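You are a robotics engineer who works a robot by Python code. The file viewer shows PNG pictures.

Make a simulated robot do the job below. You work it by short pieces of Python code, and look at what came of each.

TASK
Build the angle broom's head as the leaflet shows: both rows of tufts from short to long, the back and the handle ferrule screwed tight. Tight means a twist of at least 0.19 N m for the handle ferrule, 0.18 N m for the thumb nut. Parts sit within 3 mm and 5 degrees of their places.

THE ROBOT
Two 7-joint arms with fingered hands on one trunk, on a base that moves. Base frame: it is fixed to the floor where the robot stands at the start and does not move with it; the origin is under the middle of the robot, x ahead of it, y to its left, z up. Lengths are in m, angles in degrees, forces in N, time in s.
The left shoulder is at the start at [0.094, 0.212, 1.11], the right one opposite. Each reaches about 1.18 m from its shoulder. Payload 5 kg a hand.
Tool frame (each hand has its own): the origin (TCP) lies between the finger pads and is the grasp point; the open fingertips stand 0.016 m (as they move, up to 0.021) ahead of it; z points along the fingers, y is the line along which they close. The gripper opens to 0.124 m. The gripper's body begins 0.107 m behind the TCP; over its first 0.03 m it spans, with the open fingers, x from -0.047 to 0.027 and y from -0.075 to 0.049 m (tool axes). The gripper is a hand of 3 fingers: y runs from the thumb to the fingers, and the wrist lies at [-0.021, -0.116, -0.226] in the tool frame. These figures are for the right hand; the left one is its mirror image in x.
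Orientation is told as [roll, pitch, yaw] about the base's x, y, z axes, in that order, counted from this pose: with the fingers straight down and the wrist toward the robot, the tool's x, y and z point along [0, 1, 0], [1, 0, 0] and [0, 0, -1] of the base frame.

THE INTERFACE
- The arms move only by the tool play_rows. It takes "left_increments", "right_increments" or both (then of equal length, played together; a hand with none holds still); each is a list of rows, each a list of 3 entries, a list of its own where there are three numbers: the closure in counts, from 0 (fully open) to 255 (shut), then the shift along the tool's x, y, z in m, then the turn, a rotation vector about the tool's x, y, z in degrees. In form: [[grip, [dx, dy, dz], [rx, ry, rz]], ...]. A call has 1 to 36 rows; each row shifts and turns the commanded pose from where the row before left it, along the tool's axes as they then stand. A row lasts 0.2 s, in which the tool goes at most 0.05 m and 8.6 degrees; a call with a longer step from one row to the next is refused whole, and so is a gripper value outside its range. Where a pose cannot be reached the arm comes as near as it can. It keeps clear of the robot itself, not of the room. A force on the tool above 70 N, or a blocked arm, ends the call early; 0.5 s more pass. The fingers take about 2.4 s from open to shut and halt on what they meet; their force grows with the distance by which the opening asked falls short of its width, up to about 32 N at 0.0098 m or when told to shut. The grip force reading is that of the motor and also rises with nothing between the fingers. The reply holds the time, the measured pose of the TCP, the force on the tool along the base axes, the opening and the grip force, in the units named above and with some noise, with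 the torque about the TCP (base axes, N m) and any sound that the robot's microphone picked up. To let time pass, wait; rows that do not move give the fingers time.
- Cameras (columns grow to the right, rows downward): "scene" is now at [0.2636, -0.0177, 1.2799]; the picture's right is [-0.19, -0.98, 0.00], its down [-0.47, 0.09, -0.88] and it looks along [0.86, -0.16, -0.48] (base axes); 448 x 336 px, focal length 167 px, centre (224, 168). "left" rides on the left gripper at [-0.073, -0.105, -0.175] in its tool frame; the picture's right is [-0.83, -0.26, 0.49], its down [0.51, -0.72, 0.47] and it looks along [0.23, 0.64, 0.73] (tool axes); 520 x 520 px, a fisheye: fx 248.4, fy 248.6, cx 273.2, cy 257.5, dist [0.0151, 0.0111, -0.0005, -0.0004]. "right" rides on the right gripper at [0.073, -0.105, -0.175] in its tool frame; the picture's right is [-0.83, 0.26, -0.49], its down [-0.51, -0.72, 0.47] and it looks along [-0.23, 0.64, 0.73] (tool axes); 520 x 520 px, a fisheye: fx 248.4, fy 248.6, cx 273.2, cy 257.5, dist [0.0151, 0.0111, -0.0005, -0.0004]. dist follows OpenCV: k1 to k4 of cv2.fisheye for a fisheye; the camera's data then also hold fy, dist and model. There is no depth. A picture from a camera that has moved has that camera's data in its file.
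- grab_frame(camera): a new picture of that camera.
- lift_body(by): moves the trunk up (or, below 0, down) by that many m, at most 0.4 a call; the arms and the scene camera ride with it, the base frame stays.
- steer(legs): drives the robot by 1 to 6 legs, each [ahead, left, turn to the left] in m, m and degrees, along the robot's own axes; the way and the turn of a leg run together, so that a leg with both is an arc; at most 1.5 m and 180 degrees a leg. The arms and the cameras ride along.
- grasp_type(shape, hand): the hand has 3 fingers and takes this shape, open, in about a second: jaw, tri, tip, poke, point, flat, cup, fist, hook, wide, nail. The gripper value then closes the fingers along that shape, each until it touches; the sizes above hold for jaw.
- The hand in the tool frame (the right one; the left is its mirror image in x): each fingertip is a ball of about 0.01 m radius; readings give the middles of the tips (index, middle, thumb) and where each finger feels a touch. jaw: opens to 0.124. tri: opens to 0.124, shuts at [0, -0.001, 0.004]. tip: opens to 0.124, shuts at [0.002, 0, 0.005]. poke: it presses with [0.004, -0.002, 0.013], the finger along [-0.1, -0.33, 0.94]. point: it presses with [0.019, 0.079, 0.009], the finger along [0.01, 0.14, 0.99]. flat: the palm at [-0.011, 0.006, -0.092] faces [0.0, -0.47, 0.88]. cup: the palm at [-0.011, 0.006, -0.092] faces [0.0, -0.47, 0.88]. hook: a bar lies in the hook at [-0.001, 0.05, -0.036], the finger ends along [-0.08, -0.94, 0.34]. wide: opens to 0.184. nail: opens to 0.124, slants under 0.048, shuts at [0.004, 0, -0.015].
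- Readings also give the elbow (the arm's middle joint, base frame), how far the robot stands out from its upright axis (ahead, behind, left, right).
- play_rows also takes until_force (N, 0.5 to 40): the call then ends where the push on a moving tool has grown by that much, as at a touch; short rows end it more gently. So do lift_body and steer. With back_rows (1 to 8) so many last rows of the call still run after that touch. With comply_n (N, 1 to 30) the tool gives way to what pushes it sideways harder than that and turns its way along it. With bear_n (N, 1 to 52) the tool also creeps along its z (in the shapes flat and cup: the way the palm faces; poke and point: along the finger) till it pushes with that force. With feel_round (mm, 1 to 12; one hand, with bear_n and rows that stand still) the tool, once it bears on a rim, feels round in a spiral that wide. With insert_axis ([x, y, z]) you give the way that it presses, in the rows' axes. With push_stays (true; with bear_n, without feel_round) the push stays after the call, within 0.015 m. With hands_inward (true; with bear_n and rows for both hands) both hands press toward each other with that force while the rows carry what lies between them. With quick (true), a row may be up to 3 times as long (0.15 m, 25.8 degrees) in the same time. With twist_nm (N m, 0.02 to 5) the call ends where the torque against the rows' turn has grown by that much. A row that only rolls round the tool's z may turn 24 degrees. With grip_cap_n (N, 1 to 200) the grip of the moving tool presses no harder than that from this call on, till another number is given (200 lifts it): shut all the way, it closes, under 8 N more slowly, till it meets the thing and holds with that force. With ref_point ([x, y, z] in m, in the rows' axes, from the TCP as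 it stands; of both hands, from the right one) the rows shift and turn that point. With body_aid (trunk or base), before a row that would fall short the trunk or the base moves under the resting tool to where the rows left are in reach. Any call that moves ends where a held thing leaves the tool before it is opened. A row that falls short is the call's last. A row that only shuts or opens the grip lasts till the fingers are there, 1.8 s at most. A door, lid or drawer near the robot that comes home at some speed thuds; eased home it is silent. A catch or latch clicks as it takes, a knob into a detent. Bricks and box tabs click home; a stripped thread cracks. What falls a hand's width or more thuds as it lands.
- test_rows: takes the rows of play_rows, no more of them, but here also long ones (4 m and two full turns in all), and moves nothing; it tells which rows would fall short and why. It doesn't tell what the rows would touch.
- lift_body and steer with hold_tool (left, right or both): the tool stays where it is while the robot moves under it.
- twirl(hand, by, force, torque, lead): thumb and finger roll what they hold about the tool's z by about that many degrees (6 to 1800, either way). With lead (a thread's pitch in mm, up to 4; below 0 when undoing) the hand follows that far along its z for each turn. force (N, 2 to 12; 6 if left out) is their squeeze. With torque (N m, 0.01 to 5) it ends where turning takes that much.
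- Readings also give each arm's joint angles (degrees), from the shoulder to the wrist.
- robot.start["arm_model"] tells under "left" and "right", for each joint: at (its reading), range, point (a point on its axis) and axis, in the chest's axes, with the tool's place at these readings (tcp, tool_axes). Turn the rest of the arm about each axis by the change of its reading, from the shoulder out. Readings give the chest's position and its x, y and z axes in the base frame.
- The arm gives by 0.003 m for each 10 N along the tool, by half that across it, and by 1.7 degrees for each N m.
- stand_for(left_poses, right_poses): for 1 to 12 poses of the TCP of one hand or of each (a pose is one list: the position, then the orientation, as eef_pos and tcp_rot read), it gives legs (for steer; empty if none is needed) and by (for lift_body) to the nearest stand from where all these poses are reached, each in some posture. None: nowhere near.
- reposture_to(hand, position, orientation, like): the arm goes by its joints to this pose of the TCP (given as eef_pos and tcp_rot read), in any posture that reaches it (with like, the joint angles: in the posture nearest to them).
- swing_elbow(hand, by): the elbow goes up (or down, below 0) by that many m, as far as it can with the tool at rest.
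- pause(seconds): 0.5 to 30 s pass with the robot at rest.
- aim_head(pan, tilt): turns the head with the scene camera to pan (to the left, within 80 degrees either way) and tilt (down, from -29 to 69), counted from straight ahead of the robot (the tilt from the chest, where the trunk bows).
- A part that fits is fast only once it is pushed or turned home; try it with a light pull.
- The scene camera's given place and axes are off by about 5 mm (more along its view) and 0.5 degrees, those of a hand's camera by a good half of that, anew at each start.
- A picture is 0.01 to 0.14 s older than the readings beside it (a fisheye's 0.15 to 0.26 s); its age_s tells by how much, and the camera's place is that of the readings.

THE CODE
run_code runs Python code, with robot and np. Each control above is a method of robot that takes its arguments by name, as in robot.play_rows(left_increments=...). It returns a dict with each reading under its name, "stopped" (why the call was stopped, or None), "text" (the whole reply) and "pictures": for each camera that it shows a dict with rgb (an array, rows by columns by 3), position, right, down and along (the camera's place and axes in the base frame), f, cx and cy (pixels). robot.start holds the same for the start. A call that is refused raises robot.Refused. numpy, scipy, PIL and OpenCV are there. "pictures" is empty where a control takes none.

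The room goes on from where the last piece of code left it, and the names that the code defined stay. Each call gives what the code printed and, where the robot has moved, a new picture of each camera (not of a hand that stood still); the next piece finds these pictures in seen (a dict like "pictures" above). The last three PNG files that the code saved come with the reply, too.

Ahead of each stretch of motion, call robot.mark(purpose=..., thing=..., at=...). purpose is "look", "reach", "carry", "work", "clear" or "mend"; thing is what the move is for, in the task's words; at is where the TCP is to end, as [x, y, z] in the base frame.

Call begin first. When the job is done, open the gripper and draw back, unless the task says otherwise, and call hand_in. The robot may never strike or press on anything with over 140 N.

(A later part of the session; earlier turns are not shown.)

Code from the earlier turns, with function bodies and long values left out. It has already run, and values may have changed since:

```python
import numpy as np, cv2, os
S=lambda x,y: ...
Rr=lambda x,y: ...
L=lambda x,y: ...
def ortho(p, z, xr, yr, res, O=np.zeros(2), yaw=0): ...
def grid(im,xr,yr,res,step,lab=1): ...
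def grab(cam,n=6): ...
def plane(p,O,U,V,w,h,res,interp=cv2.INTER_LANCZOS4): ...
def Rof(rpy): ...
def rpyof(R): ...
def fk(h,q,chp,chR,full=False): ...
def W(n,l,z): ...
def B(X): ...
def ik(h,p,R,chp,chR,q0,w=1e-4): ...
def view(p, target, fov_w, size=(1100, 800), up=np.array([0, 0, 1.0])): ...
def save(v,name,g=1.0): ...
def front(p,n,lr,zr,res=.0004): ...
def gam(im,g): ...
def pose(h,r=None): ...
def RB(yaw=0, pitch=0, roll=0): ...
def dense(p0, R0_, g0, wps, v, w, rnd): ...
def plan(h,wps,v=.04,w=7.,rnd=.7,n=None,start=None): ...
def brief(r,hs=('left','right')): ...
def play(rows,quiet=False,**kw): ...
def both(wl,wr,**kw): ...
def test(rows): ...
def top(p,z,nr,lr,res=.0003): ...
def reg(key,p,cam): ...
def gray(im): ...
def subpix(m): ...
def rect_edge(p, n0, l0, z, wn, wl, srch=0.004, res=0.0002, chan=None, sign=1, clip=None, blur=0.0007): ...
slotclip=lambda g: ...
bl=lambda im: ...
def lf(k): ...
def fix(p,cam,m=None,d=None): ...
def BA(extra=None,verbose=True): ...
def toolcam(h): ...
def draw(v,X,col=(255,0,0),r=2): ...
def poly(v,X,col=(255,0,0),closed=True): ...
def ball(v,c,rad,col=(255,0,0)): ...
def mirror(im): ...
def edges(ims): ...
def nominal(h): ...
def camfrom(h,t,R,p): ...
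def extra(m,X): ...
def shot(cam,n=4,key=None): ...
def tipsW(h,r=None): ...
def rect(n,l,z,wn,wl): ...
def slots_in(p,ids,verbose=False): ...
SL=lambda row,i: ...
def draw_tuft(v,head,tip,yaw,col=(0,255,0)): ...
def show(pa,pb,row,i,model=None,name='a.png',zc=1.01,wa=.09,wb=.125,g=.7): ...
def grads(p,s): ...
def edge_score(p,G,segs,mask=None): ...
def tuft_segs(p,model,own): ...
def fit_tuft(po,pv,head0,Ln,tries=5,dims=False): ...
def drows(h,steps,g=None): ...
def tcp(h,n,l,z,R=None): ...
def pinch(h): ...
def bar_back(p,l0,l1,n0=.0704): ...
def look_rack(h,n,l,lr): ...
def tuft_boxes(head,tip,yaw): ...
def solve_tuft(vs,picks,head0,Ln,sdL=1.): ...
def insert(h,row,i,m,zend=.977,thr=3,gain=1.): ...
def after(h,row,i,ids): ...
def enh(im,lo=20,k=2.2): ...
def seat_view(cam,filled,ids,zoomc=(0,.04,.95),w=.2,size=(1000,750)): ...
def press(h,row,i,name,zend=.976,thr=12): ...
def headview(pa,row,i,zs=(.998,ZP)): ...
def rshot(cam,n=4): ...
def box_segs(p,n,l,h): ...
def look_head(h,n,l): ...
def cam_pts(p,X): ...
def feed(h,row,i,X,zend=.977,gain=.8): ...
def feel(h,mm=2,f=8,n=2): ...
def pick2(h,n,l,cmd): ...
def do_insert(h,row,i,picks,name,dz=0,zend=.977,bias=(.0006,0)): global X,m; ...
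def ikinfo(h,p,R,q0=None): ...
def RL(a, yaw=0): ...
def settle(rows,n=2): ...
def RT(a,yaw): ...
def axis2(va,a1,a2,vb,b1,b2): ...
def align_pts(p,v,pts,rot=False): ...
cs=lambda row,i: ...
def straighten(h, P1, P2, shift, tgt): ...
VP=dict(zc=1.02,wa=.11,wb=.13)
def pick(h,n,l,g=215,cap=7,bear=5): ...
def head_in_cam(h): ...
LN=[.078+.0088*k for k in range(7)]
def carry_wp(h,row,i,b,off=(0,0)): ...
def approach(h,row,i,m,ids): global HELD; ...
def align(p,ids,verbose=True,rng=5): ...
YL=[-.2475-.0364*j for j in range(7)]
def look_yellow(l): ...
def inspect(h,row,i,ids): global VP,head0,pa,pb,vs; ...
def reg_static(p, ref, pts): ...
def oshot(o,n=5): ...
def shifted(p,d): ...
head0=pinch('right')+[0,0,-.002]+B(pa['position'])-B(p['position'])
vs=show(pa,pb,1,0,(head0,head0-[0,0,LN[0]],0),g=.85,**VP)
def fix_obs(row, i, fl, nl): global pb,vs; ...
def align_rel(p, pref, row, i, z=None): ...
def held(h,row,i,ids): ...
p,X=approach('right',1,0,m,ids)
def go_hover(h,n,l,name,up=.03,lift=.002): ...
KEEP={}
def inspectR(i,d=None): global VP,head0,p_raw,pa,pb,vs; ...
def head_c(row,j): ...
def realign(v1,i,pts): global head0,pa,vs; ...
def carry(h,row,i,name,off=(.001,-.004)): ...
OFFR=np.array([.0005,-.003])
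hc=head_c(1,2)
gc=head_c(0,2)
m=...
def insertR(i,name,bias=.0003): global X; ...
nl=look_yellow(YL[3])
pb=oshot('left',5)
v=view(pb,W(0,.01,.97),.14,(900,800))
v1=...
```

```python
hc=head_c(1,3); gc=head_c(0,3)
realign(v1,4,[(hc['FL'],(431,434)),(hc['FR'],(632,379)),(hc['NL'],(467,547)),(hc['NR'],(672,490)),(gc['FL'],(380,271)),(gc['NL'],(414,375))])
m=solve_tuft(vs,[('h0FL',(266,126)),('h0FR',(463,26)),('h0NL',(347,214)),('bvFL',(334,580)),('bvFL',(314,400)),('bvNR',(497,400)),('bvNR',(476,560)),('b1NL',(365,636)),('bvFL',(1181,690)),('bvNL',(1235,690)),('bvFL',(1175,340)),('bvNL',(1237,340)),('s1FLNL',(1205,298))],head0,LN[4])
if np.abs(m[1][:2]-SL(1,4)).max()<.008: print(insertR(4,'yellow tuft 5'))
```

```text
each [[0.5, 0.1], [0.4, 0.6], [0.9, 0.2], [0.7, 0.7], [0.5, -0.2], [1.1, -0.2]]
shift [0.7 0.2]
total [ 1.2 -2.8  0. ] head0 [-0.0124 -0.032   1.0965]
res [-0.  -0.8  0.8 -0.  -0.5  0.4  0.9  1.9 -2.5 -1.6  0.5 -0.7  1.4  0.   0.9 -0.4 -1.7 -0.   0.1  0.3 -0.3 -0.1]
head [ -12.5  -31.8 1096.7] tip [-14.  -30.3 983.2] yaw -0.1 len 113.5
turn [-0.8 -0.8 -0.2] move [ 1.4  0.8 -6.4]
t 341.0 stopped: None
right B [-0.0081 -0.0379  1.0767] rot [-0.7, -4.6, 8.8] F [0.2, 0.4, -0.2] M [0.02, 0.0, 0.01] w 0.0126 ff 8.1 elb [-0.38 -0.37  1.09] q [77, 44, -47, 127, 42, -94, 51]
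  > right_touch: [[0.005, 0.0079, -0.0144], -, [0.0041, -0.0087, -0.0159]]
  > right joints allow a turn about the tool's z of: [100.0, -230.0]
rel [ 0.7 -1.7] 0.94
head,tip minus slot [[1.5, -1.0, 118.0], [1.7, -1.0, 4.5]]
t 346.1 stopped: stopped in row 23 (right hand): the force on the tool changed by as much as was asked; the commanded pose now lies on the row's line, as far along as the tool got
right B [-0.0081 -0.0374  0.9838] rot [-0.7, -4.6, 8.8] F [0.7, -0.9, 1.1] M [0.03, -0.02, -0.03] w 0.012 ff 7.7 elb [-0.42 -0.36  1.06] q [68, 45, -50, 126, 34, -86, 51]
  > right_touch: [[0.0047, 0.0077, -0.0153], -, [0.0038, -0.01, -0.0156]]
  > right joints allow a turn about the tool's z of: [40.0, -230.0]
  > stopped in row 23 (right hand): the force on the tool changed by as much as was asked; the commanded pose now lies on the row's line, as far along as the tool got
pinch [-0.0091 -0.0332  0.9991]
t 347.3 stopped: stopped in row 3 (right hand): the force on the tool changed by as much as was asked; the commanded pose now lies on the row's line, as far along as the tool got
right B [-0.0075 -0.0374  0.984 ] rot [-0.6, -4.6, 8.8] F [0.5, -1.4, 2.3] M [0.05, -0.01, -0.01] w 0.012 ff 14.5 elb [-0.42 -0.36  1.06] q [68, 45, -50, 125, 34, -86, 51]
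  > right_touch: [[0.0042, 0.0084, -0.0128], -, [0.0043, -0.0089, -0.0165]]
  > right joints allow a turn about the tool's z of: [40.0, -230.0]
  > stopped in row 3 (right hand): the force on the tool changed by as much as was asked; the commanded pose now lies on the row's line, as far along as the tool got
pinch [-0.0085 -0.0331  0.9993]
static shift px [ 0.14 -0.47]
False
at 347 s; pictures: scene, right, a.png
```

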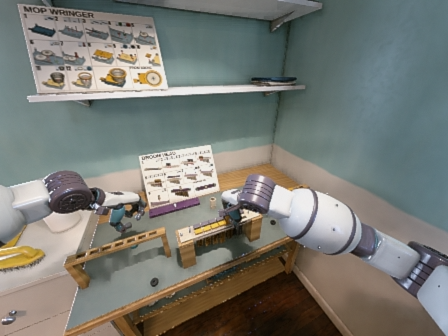

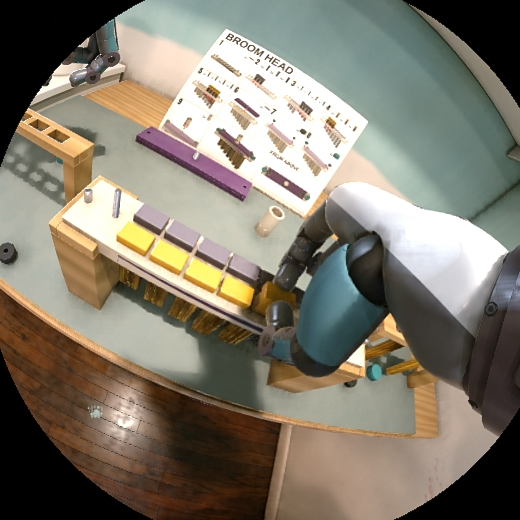

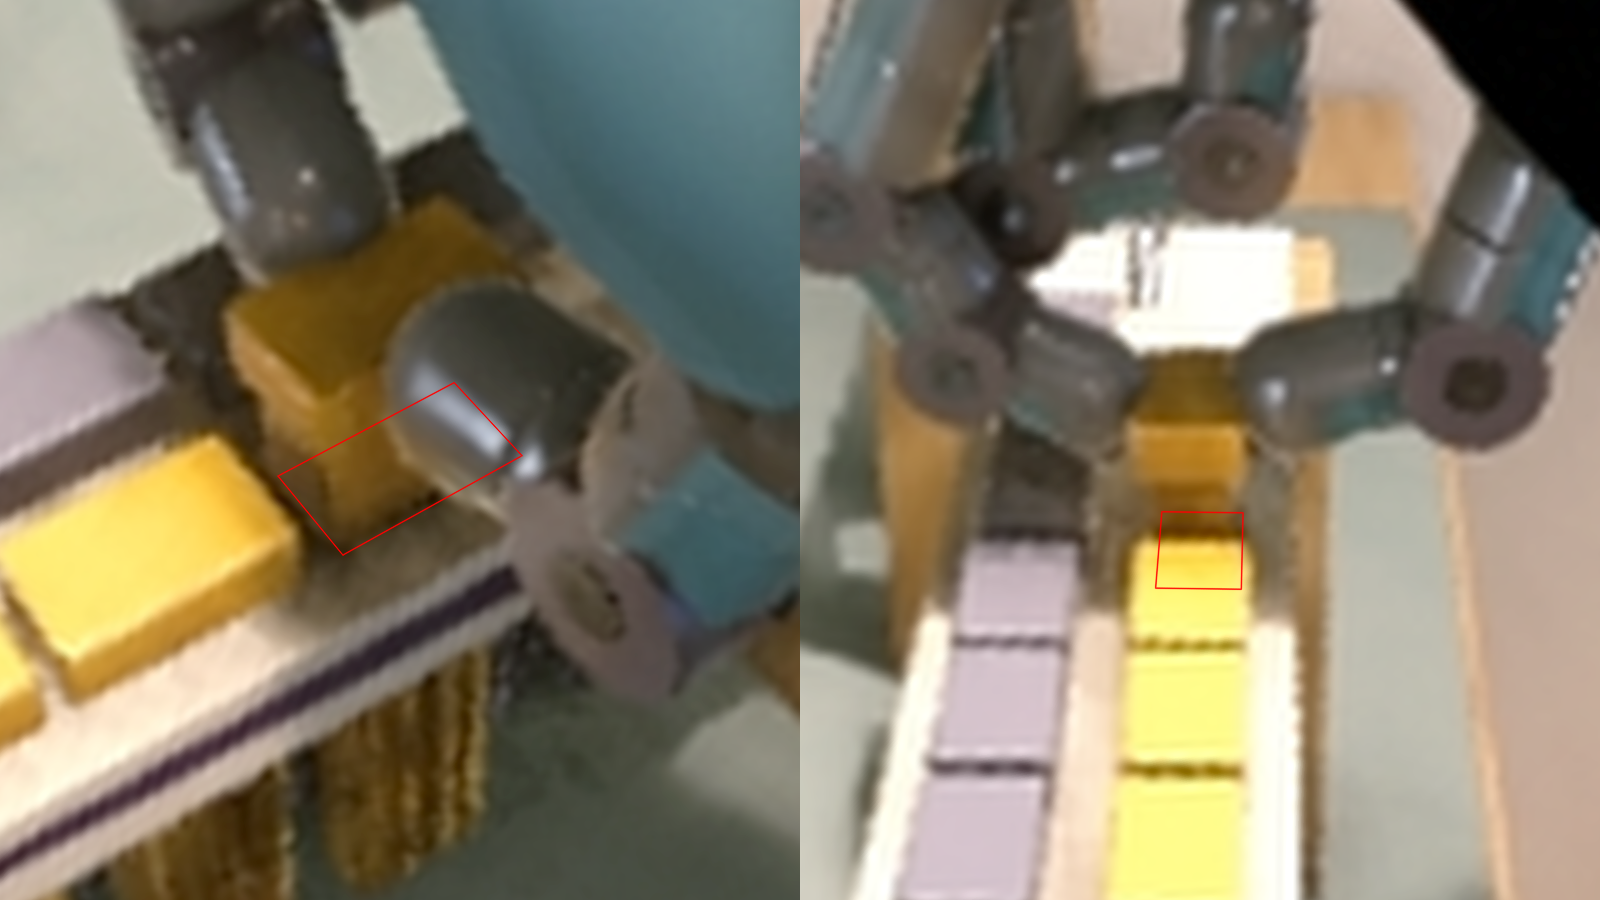

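```python
robot.mark(purpose='work',thing='yellow tuft 5',at=tcp('right',*SL(1,4),.99).tolist())
r=play({'right':drows('right',[(-.0006,-.0005,0),(-.0006,-.0005,0),(-.0004,-.0002,0),(0,0,0)])},bear_n=5); print(pinch('right'))
_=show(shifted(rshot('right',3),OFFR),oshot('left'),1,4,zc=.99,g=.85)
```

```text
t 348.3 stopped: None
right B [-0.0096 -0.0398  0.9845] rot [-0.6, -4.7, 8.8] F [3.0, -1.6, 4.5] M [0.02, 0.03, 0.04] w 0.0121 ff 14.0 elb [-0.42 -0.36  1.06] q [68, 46, -50, 126, 34, -86, 51]
  > right_touch: [[0.004, 0.0091, -0.0123], -, [0.0028, -0.0082, -0.0174]]
  > right joints allow a turn about the tool's z of: [40.0, -230.0]
[-0.0106 -0.0355  0.9998]
static shift px [ 0.16 -0.35]
at 348 s; pictures: scene, a.png
```

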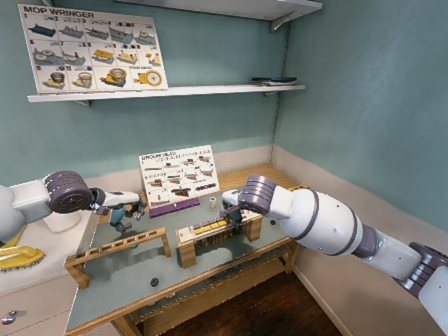

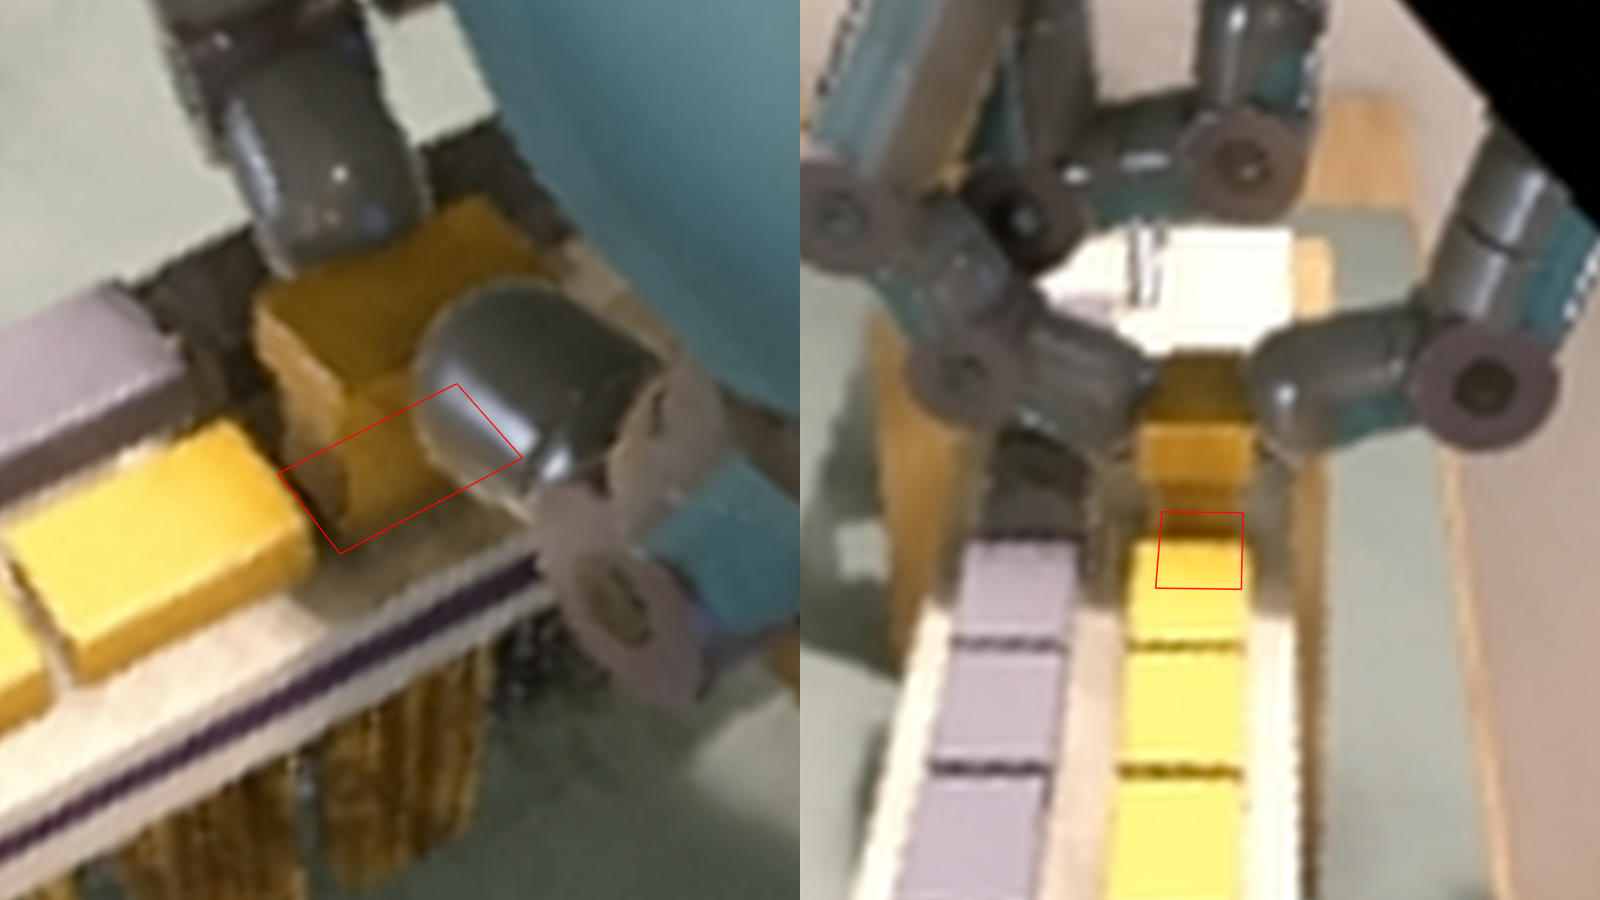

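```python
r=feel('right')
_=show(shifted(rshot('right',3),OFFR),oshot('left'),1,4,zc=.99,g=.85)
```

```text
t 350.6 stopped: stopped in row 2 (right hand): it sank and bears again, or is held from two sides; the commanded pose is now the measured one
right B [-0.0081 -0.0394  0.9754] rot [-1.3, -6.1, 9.1] F [-0.9, -0.6, 1.3] M [0.01, 0.01, 0.05] w 0.0115 ff 14.2 elb [-0.43 -0.36  1.05] q [67, 46, -50, 126, 31, -84, 51]
  > right_touch: [[0.0045, 0.0086, -0.0133], -, [0.0035, -0.0086, -0.0161]]
  > right joints allow a turn about the tool's z of: [40.0, -230.0]
  > the right tool went since the first touch: [0.0019, 0.0, -0.0074]
  > stopped in row 2 (right hand): it sank and bears again, or is held from two sides; the commanded pose is now the measured one
pinch [-0.0095 -0.0349  0.9906]
static shift px [-0.04 -0.37]
at 351 s; pictures: scene, right, a.png
```

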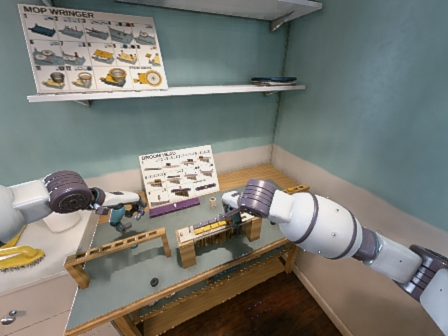

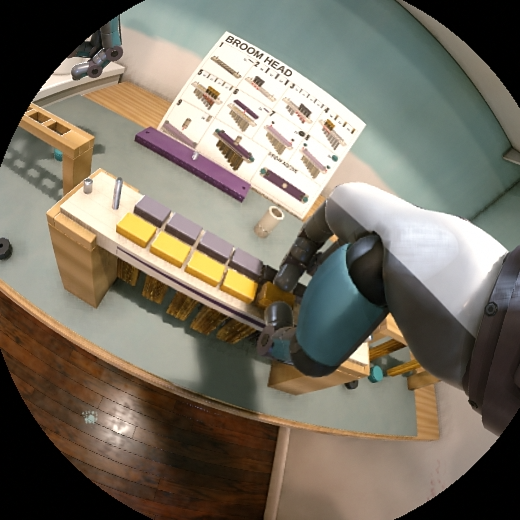

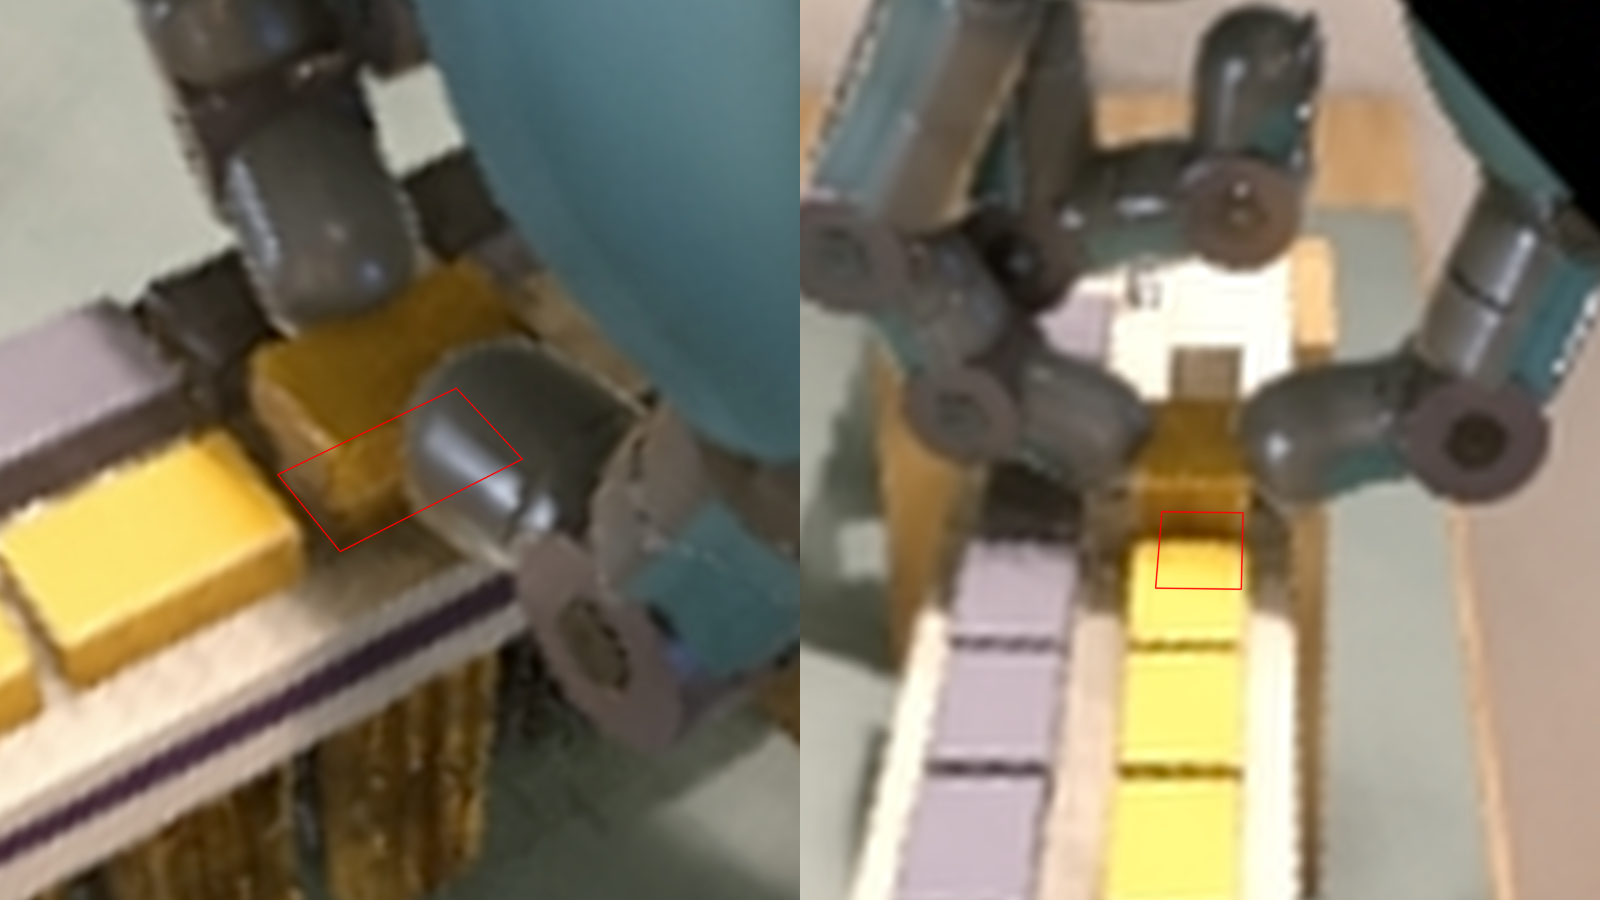

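```python
def insertR(i,name,bias=.0003):
    global X
    p,X=approach('right',1,i,m,None)
    if np.abs(X[1,:2]-SL(1,i)).max()>.003: print('OFF'); show(p,oshot('left'),1,i,(X[0],X[1],-.35),g=.85,**VP); return False
    z=feed('right',1,i,X-[bias/.6,0,0],zend=.9895,gain=.7)
    if .9945<z<1.008:
        robot.mark(purpose='work',thing=name,at=tcp('right',*SL(1,i),.99).tolist())
        play({'right':drows('right',[(0,0,0)]*2)},bear_n=6,grip_cap_n=14); z=pinch('right')[2]; print('pinch',pinch('right'))
        if z>.9955: feel('right')
    show(shifted(rshot('right',3),OFFR),oshot('left'),1,i,zc=.99,g=.85)
    return pinch('right')[2]<.9945
r=go_hover('right',.052,YL[1]-.002,('yellow tuft 5','yellow tuft 6'))
nl=look_yellow(YL[1])
KEEP['r_y6']=rshot('right',8)
pb=oshot('left',5); v=view(pb,W(0,-.01,.97),.14,(900,800)); save(v,'a.png',.85)
```

```text
t 354.6 stopped: None
right B [ 0.0535 -0.2908  0.9846] rot [0.0, -3.9, 9.0] F [0.6, -0.6, 0.0] M [0.01, 0.04, 0.0] w 0.0211 ff 0.0 elb [-0.5  -0.42  1.12] q [67, 58, -41, 103, 53, -65, 25]
  > right joints allow a turn about the tool's z of: [140.0, -190.0]
head 0.0528 -0.2872 pinch [ 0.0527 -0.2867  1.    ]
static shift px [ 0.03 -0.6 ]
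at 355 s; pictures: scene, right, b.png, a.png
```

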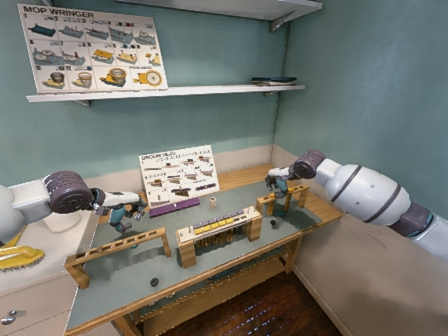

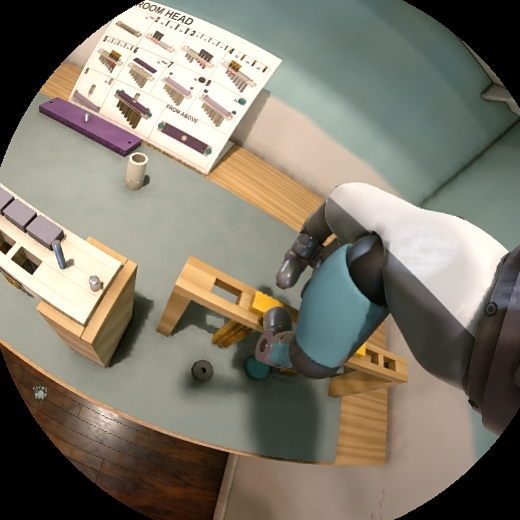

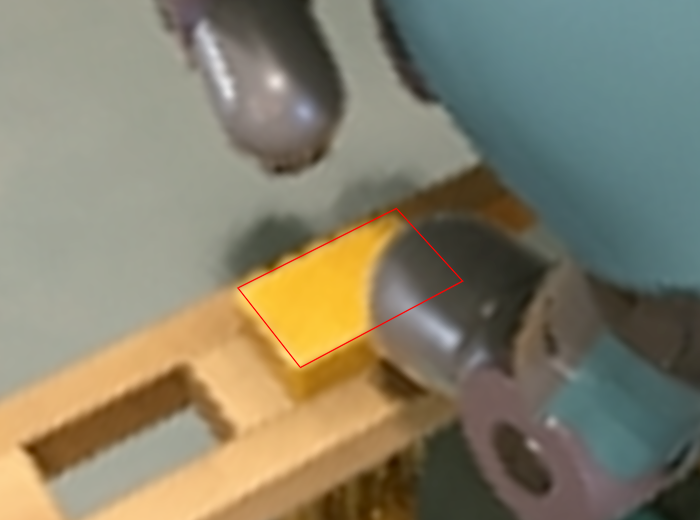

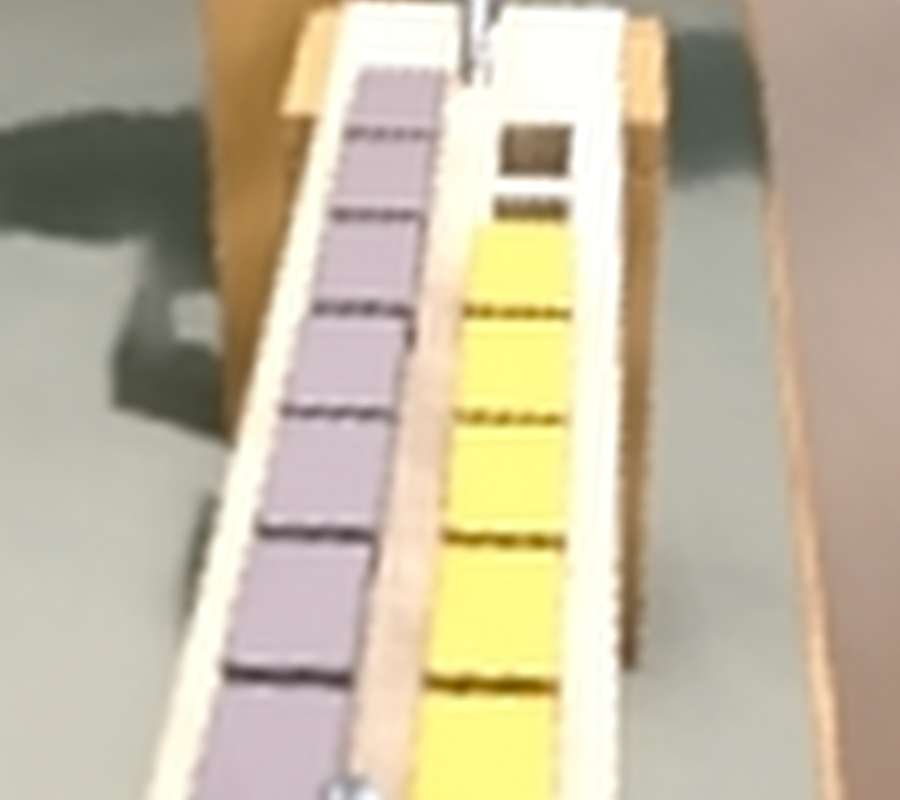

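```python
if pick('right',*nl,cap=8,bear=4):
    r=carry('right',1,5,'yellow tuft 6',off=(.003,-.004))
    if r: v1=inspectR(5)
```

```text
t 356.7 stopped: stopped in row 8 (right hand): the force on the tool changed by as much as was asked; the commanded pose now lies on the row's line, as far along as the tool got
right B [ 0.0542 -0.2908  0.9669] rot [-0.1, -3.9, 9.0] F [-0.8, -0.6, 2.1] M [-0.03, 0.05, -0.05] w 0.02 ff 0.0 elb [-0.5  -0.42  1.11] q [66, 58, -41, 102, 52, -64, 25]
  > right_touch: [-, -, [-0.0002, -0.0168, -0.0056]]
  > right joints allow a turn about the tool's z of: [80.0, -190.0]
  > stopped in row 8 (right hand): the force on the tool changed by as much as was asked; the commanded pose now lies on the row's line, as far along as the tool got
pinch [ 0.0534 -0.2867  0.9823]
t 358.4 stopped: None
right B [ 0.0543 -0.2908  0.9657] rot [0.0, -3.9, 9.0] F [-1.3, -0.5, 3.8] M [-0.02, 0.03, 0.03] w 0.0126 ff 7.9 elb [-0.5  -0.42  1.11] q [66, 58, -41, 102, 52, -64, 25]
  > right_touch: [[0.0048, 0.0075, -0.0154], -, [0.0031, -0.0126, -0.0126]]
  > right joints allow a turn about the tool's z of: [80.0, -190.0]
pinch [ 0.0535 -0.2868  0.9811] [[0.0065, 0.0147, -0.0148], [-0.0111, -0.0042, -0.0682], [0.0019, -0.018, -0.0171]]
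t 363.5 stopped: None
right B [-0.007  -0.0708  1.094 ] rot [-0.1, -3.9, 9.0] F [-0.2, -0.3, 0.3] M [-0.01, 0.01, 0.01] w 0.0119 ff 8.3 elb [-0.4  -0.38  1.12] q [78, 48, -45, 125, 47, -92, 48]
  > right_touch: [[0.0047, 0.0079, -0.0147], -, [0.0026, -0.0086, -0.0162]]
  > right joints allow a turn about the tool's z of: [110.0, -220.0]
static shift px [-0.11 -0.66]
head0 [-0.0083 -0.0637  1.1074] slot (-0.01145, -0.061799999999999994)
at 364 s; pictures: scene, right, a.png, b.png
```

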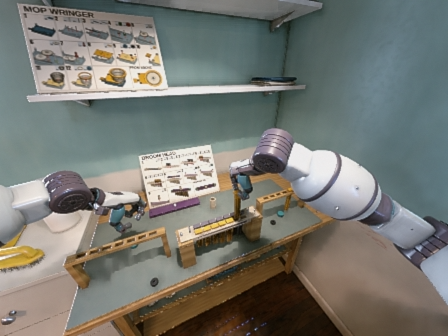

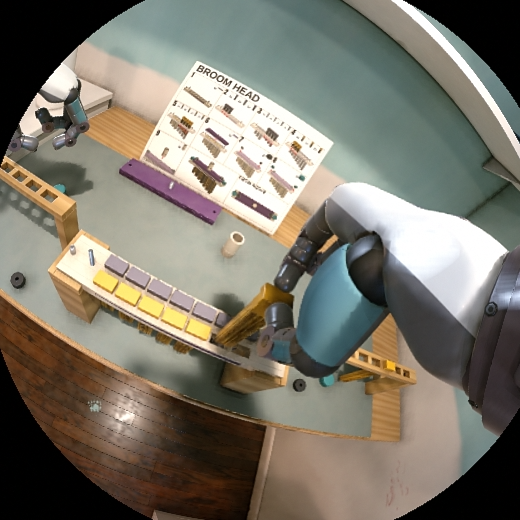

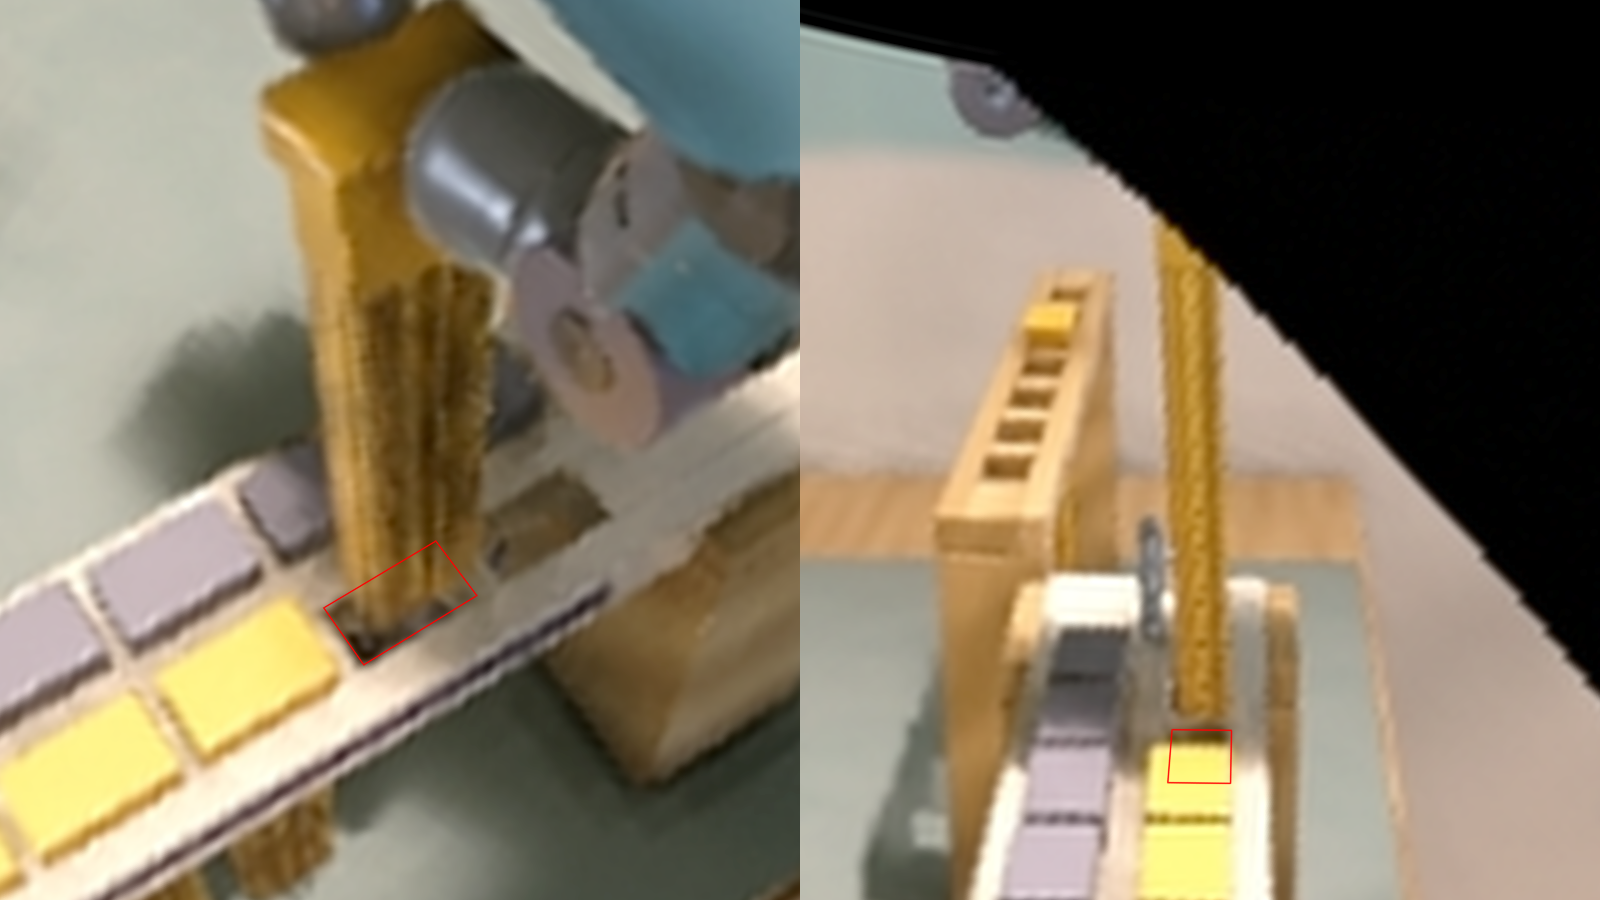

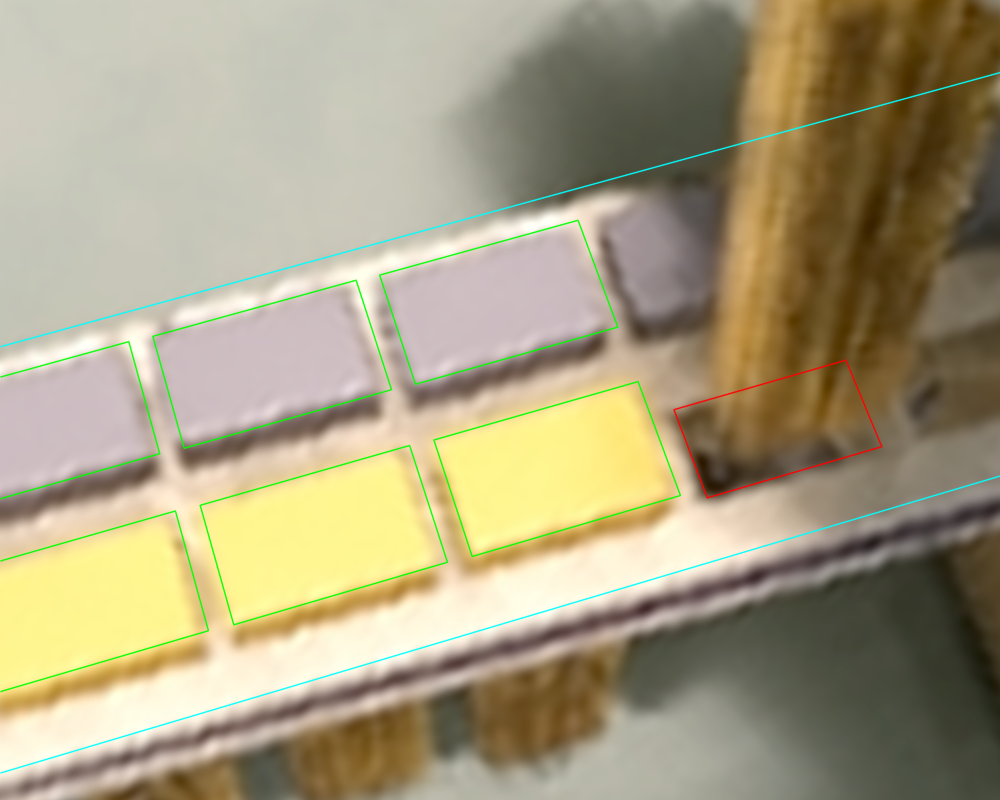

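```python
hc=head_c(1,4); gc=head_c(0,4)
realign(v1,5,[(hc['FL'],(432,441)),(hc['FR'],(634,384)),(hc['NL'],(467,555)),(hc['NR'],(673,496)),(gc['FL'],(379,279)),(gc['NL'],(414,384))])
m=solve_tuft(vs,[('h0FL',(260,94)),('h0FR',(455,-4)),('h0NL',(340,182)),('bvFL',(343,580)),('bvFL',(317,380)),('bvNR',(494,380)),('bvNR',(476,560)),('b1NL',(378,632)),('bvFL',(1177,690)),('bvNL',(1229,690)),('bvFL',(1164,340)),('bvNL',(1224,340)),('b1FLNL',(1203,716))],head0,LN[5])
if np.abs(m[1][:2]-SL(1,5)).max()<.008: print(insertR(5,'yellow tuft 6',bias=0))
```

```text
each [[-0.2, 0.2], [-0.3, 0.6], [0.3, 0.5], [0.1, 0.9], [-0.6, 0.2], [0.0, 0.1]]
shift [-0.1  0.4]
total [ 0.4 -2.6  0. ] head0 [-0.0082 -0.0641  1.1074]
res [-0.2 -0.4  0.5 -0.4 -0.4  0.3  0.8  1.6 -2.  -1.  -0.1 -0.9  1.5  0.   0.7 -0.8 -0.6 -0.7  0.2 -0.4 -0.   0. ]
head [  -9.1  -63.8 1107. ] tip [-13.4 -62.8 985. ] yaw 0.0 len 122.0
turn [-0.5 -2.  -0.4] move [-2.   1.9 -8.1]
t 364.4 stopped: None
right B [-0.0104 -0.0691  1.0855] rot [-0.3, -6.0, 8.4] F [0.1, -0.9, -0.1] M [0.01, 0.02, 0.03] w 0.0119 ff 7.6 elb [-0.41 -0.38  1.11] q [76, 48, -45, 127, 44, -90, 50]
  > right_touch: [[0.0048, 0.0089, -0.0143], -, [0.0034, -0.0089, -0.0157]]
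  > right joints allow a turn about the tool's z of: [110.0, -230.0]
rel [-1.8 -2.6] 0.93
head,tip minus slot [[0.8, -0.1, 126.2], [0.9, 0.1, 4.1]]
t 369.8 stopped: stopped in row 25 (right hand): the force on the tool changed by as much as was asked; the commanded pose now lies on the row's line, as far along as the tool got
right B [-0.0105 -0.0705  0.9848] rot [-0.3, -6.0, 8.4] F [1.6, 0.6, 0.7] M [0.0, -0.01, 0.01] w 0.012 ff 8.4 elb [-0.45 -0.38  1.07] q [67, 49, -49, 126, 35, -82, 51]
  > right_touch: [[0.0027, 0.0076, -0.0129], -, [0.0024, -0.0081, -0.0156]]
  > right joints allow a turn about the tool's z of: [100.0, -230.0]
  > stopped in row 25 (right hand): the force on the tool changed by as much as was asked; the commanded pose now lies on the row's line, as far along as the tool got
pinch [-0.0118 -0.0663  1.0001]
t 370.4 stopped: None
right B [-0.0095 -0.0703  0.9856] rot [-0.2, -6.0, 8.4] F [0.9, -0.1, 2.8] M [0.05, 0.06, -0.03] w 0.0124 ff 13.9 elb [-0.45 -0.38  1.07] q [67, 49, -49, 126, 35, -82, 51]
  > right_touch: [[0.0024, 0.0083, -0.0108], -, [0.002, -0.0092, -0.0141]]
  > right joints allow a turn about the tool's z of: [100.0, -230.0]
pinch [-0.0108 -0.0661  1.0009]
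t 375.9 stopped: stopped in row 2 (right hand): it sank and bears again, or is held from two sides; the commanded pose is now the measured one
right B [-0.0081 -0.0717  0.9745] rot [-0.4, -8.0, 8.8] F [-0.4, 1.1, 1.2] M [0.0, 0.01, 0.02] w 0.0117 ff 13.9 elb [-0.46 -0.38  1.06] q [65, 50, -49, 126, 32, -79, 51]
  > right_touch: [[0.0049, 0.0086, -0.0123], -, [0.0035, -0.0092, -0.015]]
  > right joints allow a turn about the tool's z of: [50.0, -230.0]
  > the right tool went since the first touch: [0.0025, -0.0012, -0.0098]
  > stopped in row 2 (right hand): it sank and bears again, or is held from two sides; the commanded pose is now the measured one
pinch [-0.01   -0.0675  0.9897]
static shift px [-0.26 -0.95]
True
at 376 s; pictures: scene, right, a.png
```

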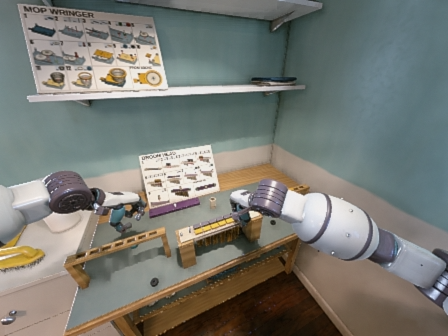

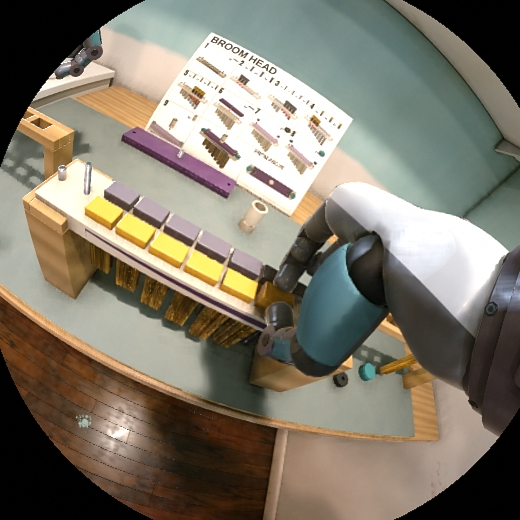

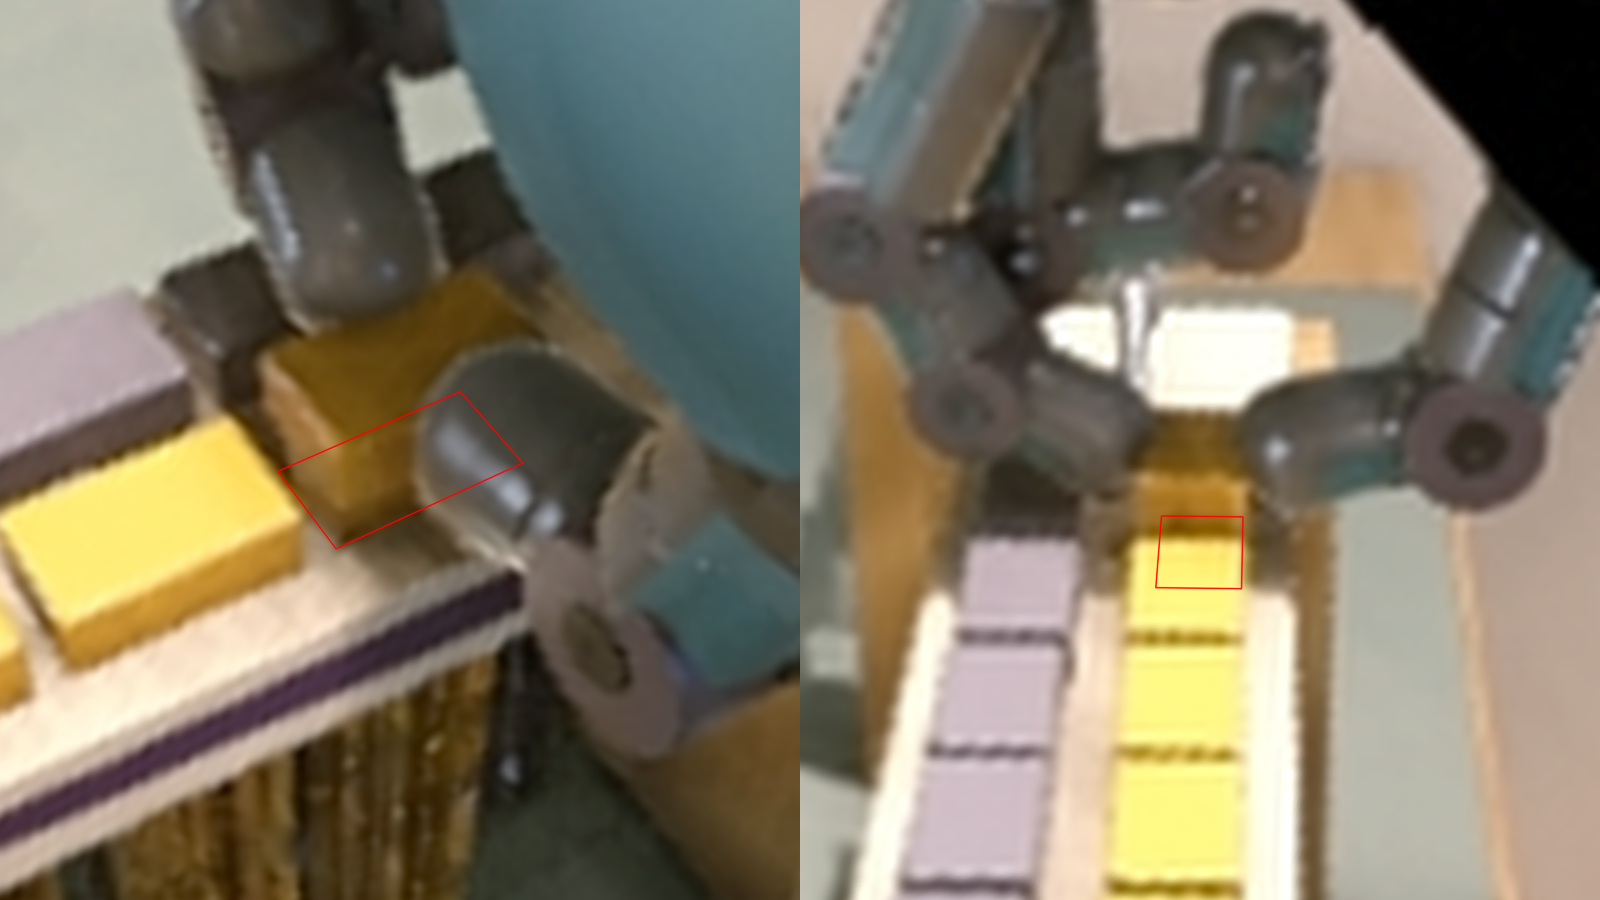

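```python
r=go_hover('right',.052,YL[4]-.001,('yellow tuft 6','yellow tuft 7'))
nl=look_yellow(YL[4])
KEEP['r_y7']=rshot('right',8); KEEP['s_y7']=shot('scene',10)
pb=oshot('left',5); v=view(pb,W(0,-.02,.97),.14,(900,800)); save(v,'a.png',.85)
```

```text
t 380.3 stopped: None
right B [ 0.0518 -0.3963  0.9837] rot [0.1, -3.8, 8.9] F [0.1, 0.1, -0.4] M [0.03, 0.0, -0.01] w 0.0224 ff 0.0 elb [-0.52 -0.43  1.14] q [68, 62, -39, 92, 63, -60, 12]
  > right joints allow a turn about the tool's z of: [160.0, -170.0]
head 0.0517 -0.3928 pinch [ 0.051  -0.3922  0.9991]
static shift px [-0.12 -1.09]
at 380 s; pictures: scene, right, b.png, a.png
```

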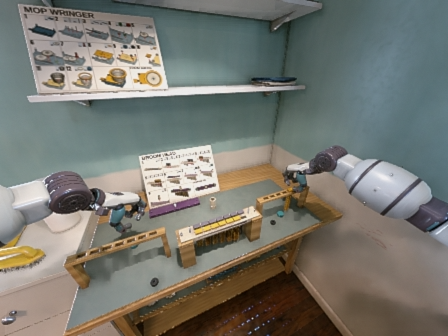

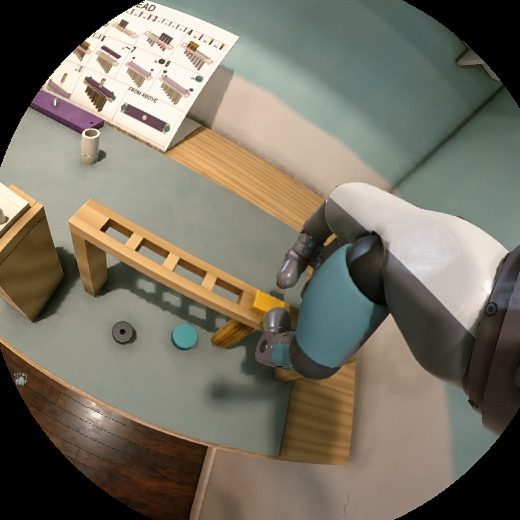

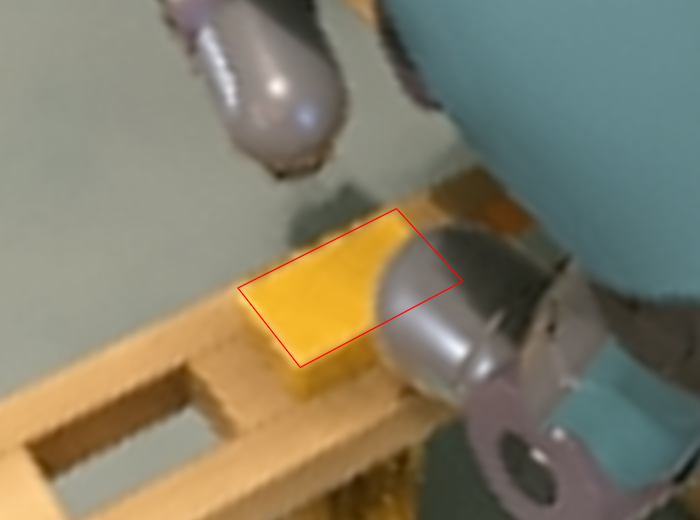

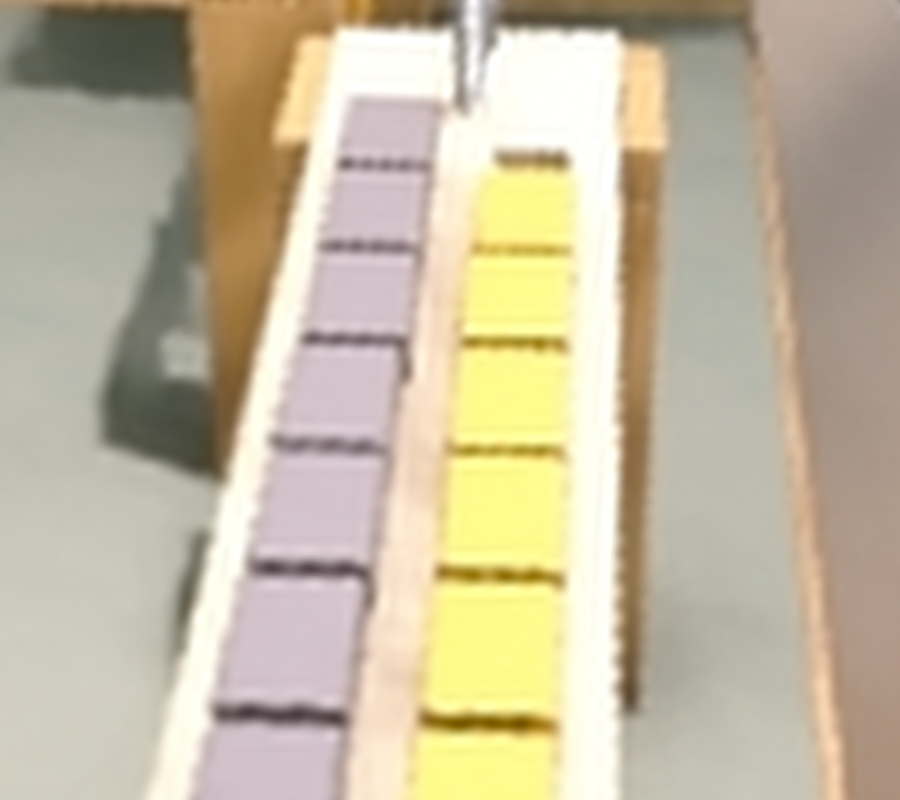

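```python
if pick('right',*nl,cap=8,bear=4):
    r=carry('right',1,6,'yellow tuft 7',off=(.0015,-.003))
    if r: v1=inspectR(6)
```

```text
t 382.4 stopped: stopped in row 8 (right hand): the force on the tool changed by as much as was asked; the commanded pose now lies on the row's line, as far along as the tool got
right B [ 0.0539 -0.398   0.968 ] rot [0.1, -3.8, 8.9] F [0.1, 0.3, 2.0] M [-0.01, 0.01, 0.01] w 0.0192 ff 0.2 elb [-0.52 -0.43  1.13] q [66, 61, -39, 92, 62, -59, 12]
  > right_touch: [-, -, [-0.002, -0.0139, -0.0065]]
  > right joints allow a turn about the tool's z of: [160.0, -170.0]
  > stopped in row 8 (right hand): the force on the tool changed by as much as was asked; the commanded pose now lies on the row's line, as far along as the tool got
pinch [ 0.0531 -0.3939  0.9834]
t 384.1 stopped: None
right B [ 0.053  -0.3975  0.9666] rot [0.1, -3.8, 8.9] F [-0.6, -0.1, 4.4] M [0.02, 0.06, 0.01] w 0.0129 ff 8.0 elb [-0.52 -0.43  1.13] q [66, 61, -39, 92, 62, -58, 12]
  > right_touch: [[0.0047, 0.0084, -0.0149], -, [0.0027, -0.0118, -0.0129]]
  > right joints allow a turn about the tool's z of: [160.0, -170.0]
pinch [ 0.0522 -0.3934  0.982 ] [[0.0057, 0.0152, -0.015], [-0.0122, -0.0026, -0.0691], [0.0034, -0.0168, -0.0169]]
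t 389.8 stopped: None
right B [-0.0092 -0.1012  1.1002] rot [0.1, -3.8, 8.9] F [0.2, 0.2, 0.3] M [-0.05, 0.02, 0.0] w 0.0122 ff 8.2 elb [-0.43 -0.4   1.13] q [78, 52, -44, 124, 50, -89, 47]
  > right_touch: [[0.0057, 0.0083, -0.0149], -, [0.0037, -0.0094, -0.016]]
  > right joints allow a turn about the tool's z of: [110.0, -220.0]
static shift px [-0.32 -1.25]
head0 [-0.0105 -0.0941  1.1136] slot (-0.011640000000000001, -0.0928)
at 390 s; pictures: scene, right, a.png, b.png
```

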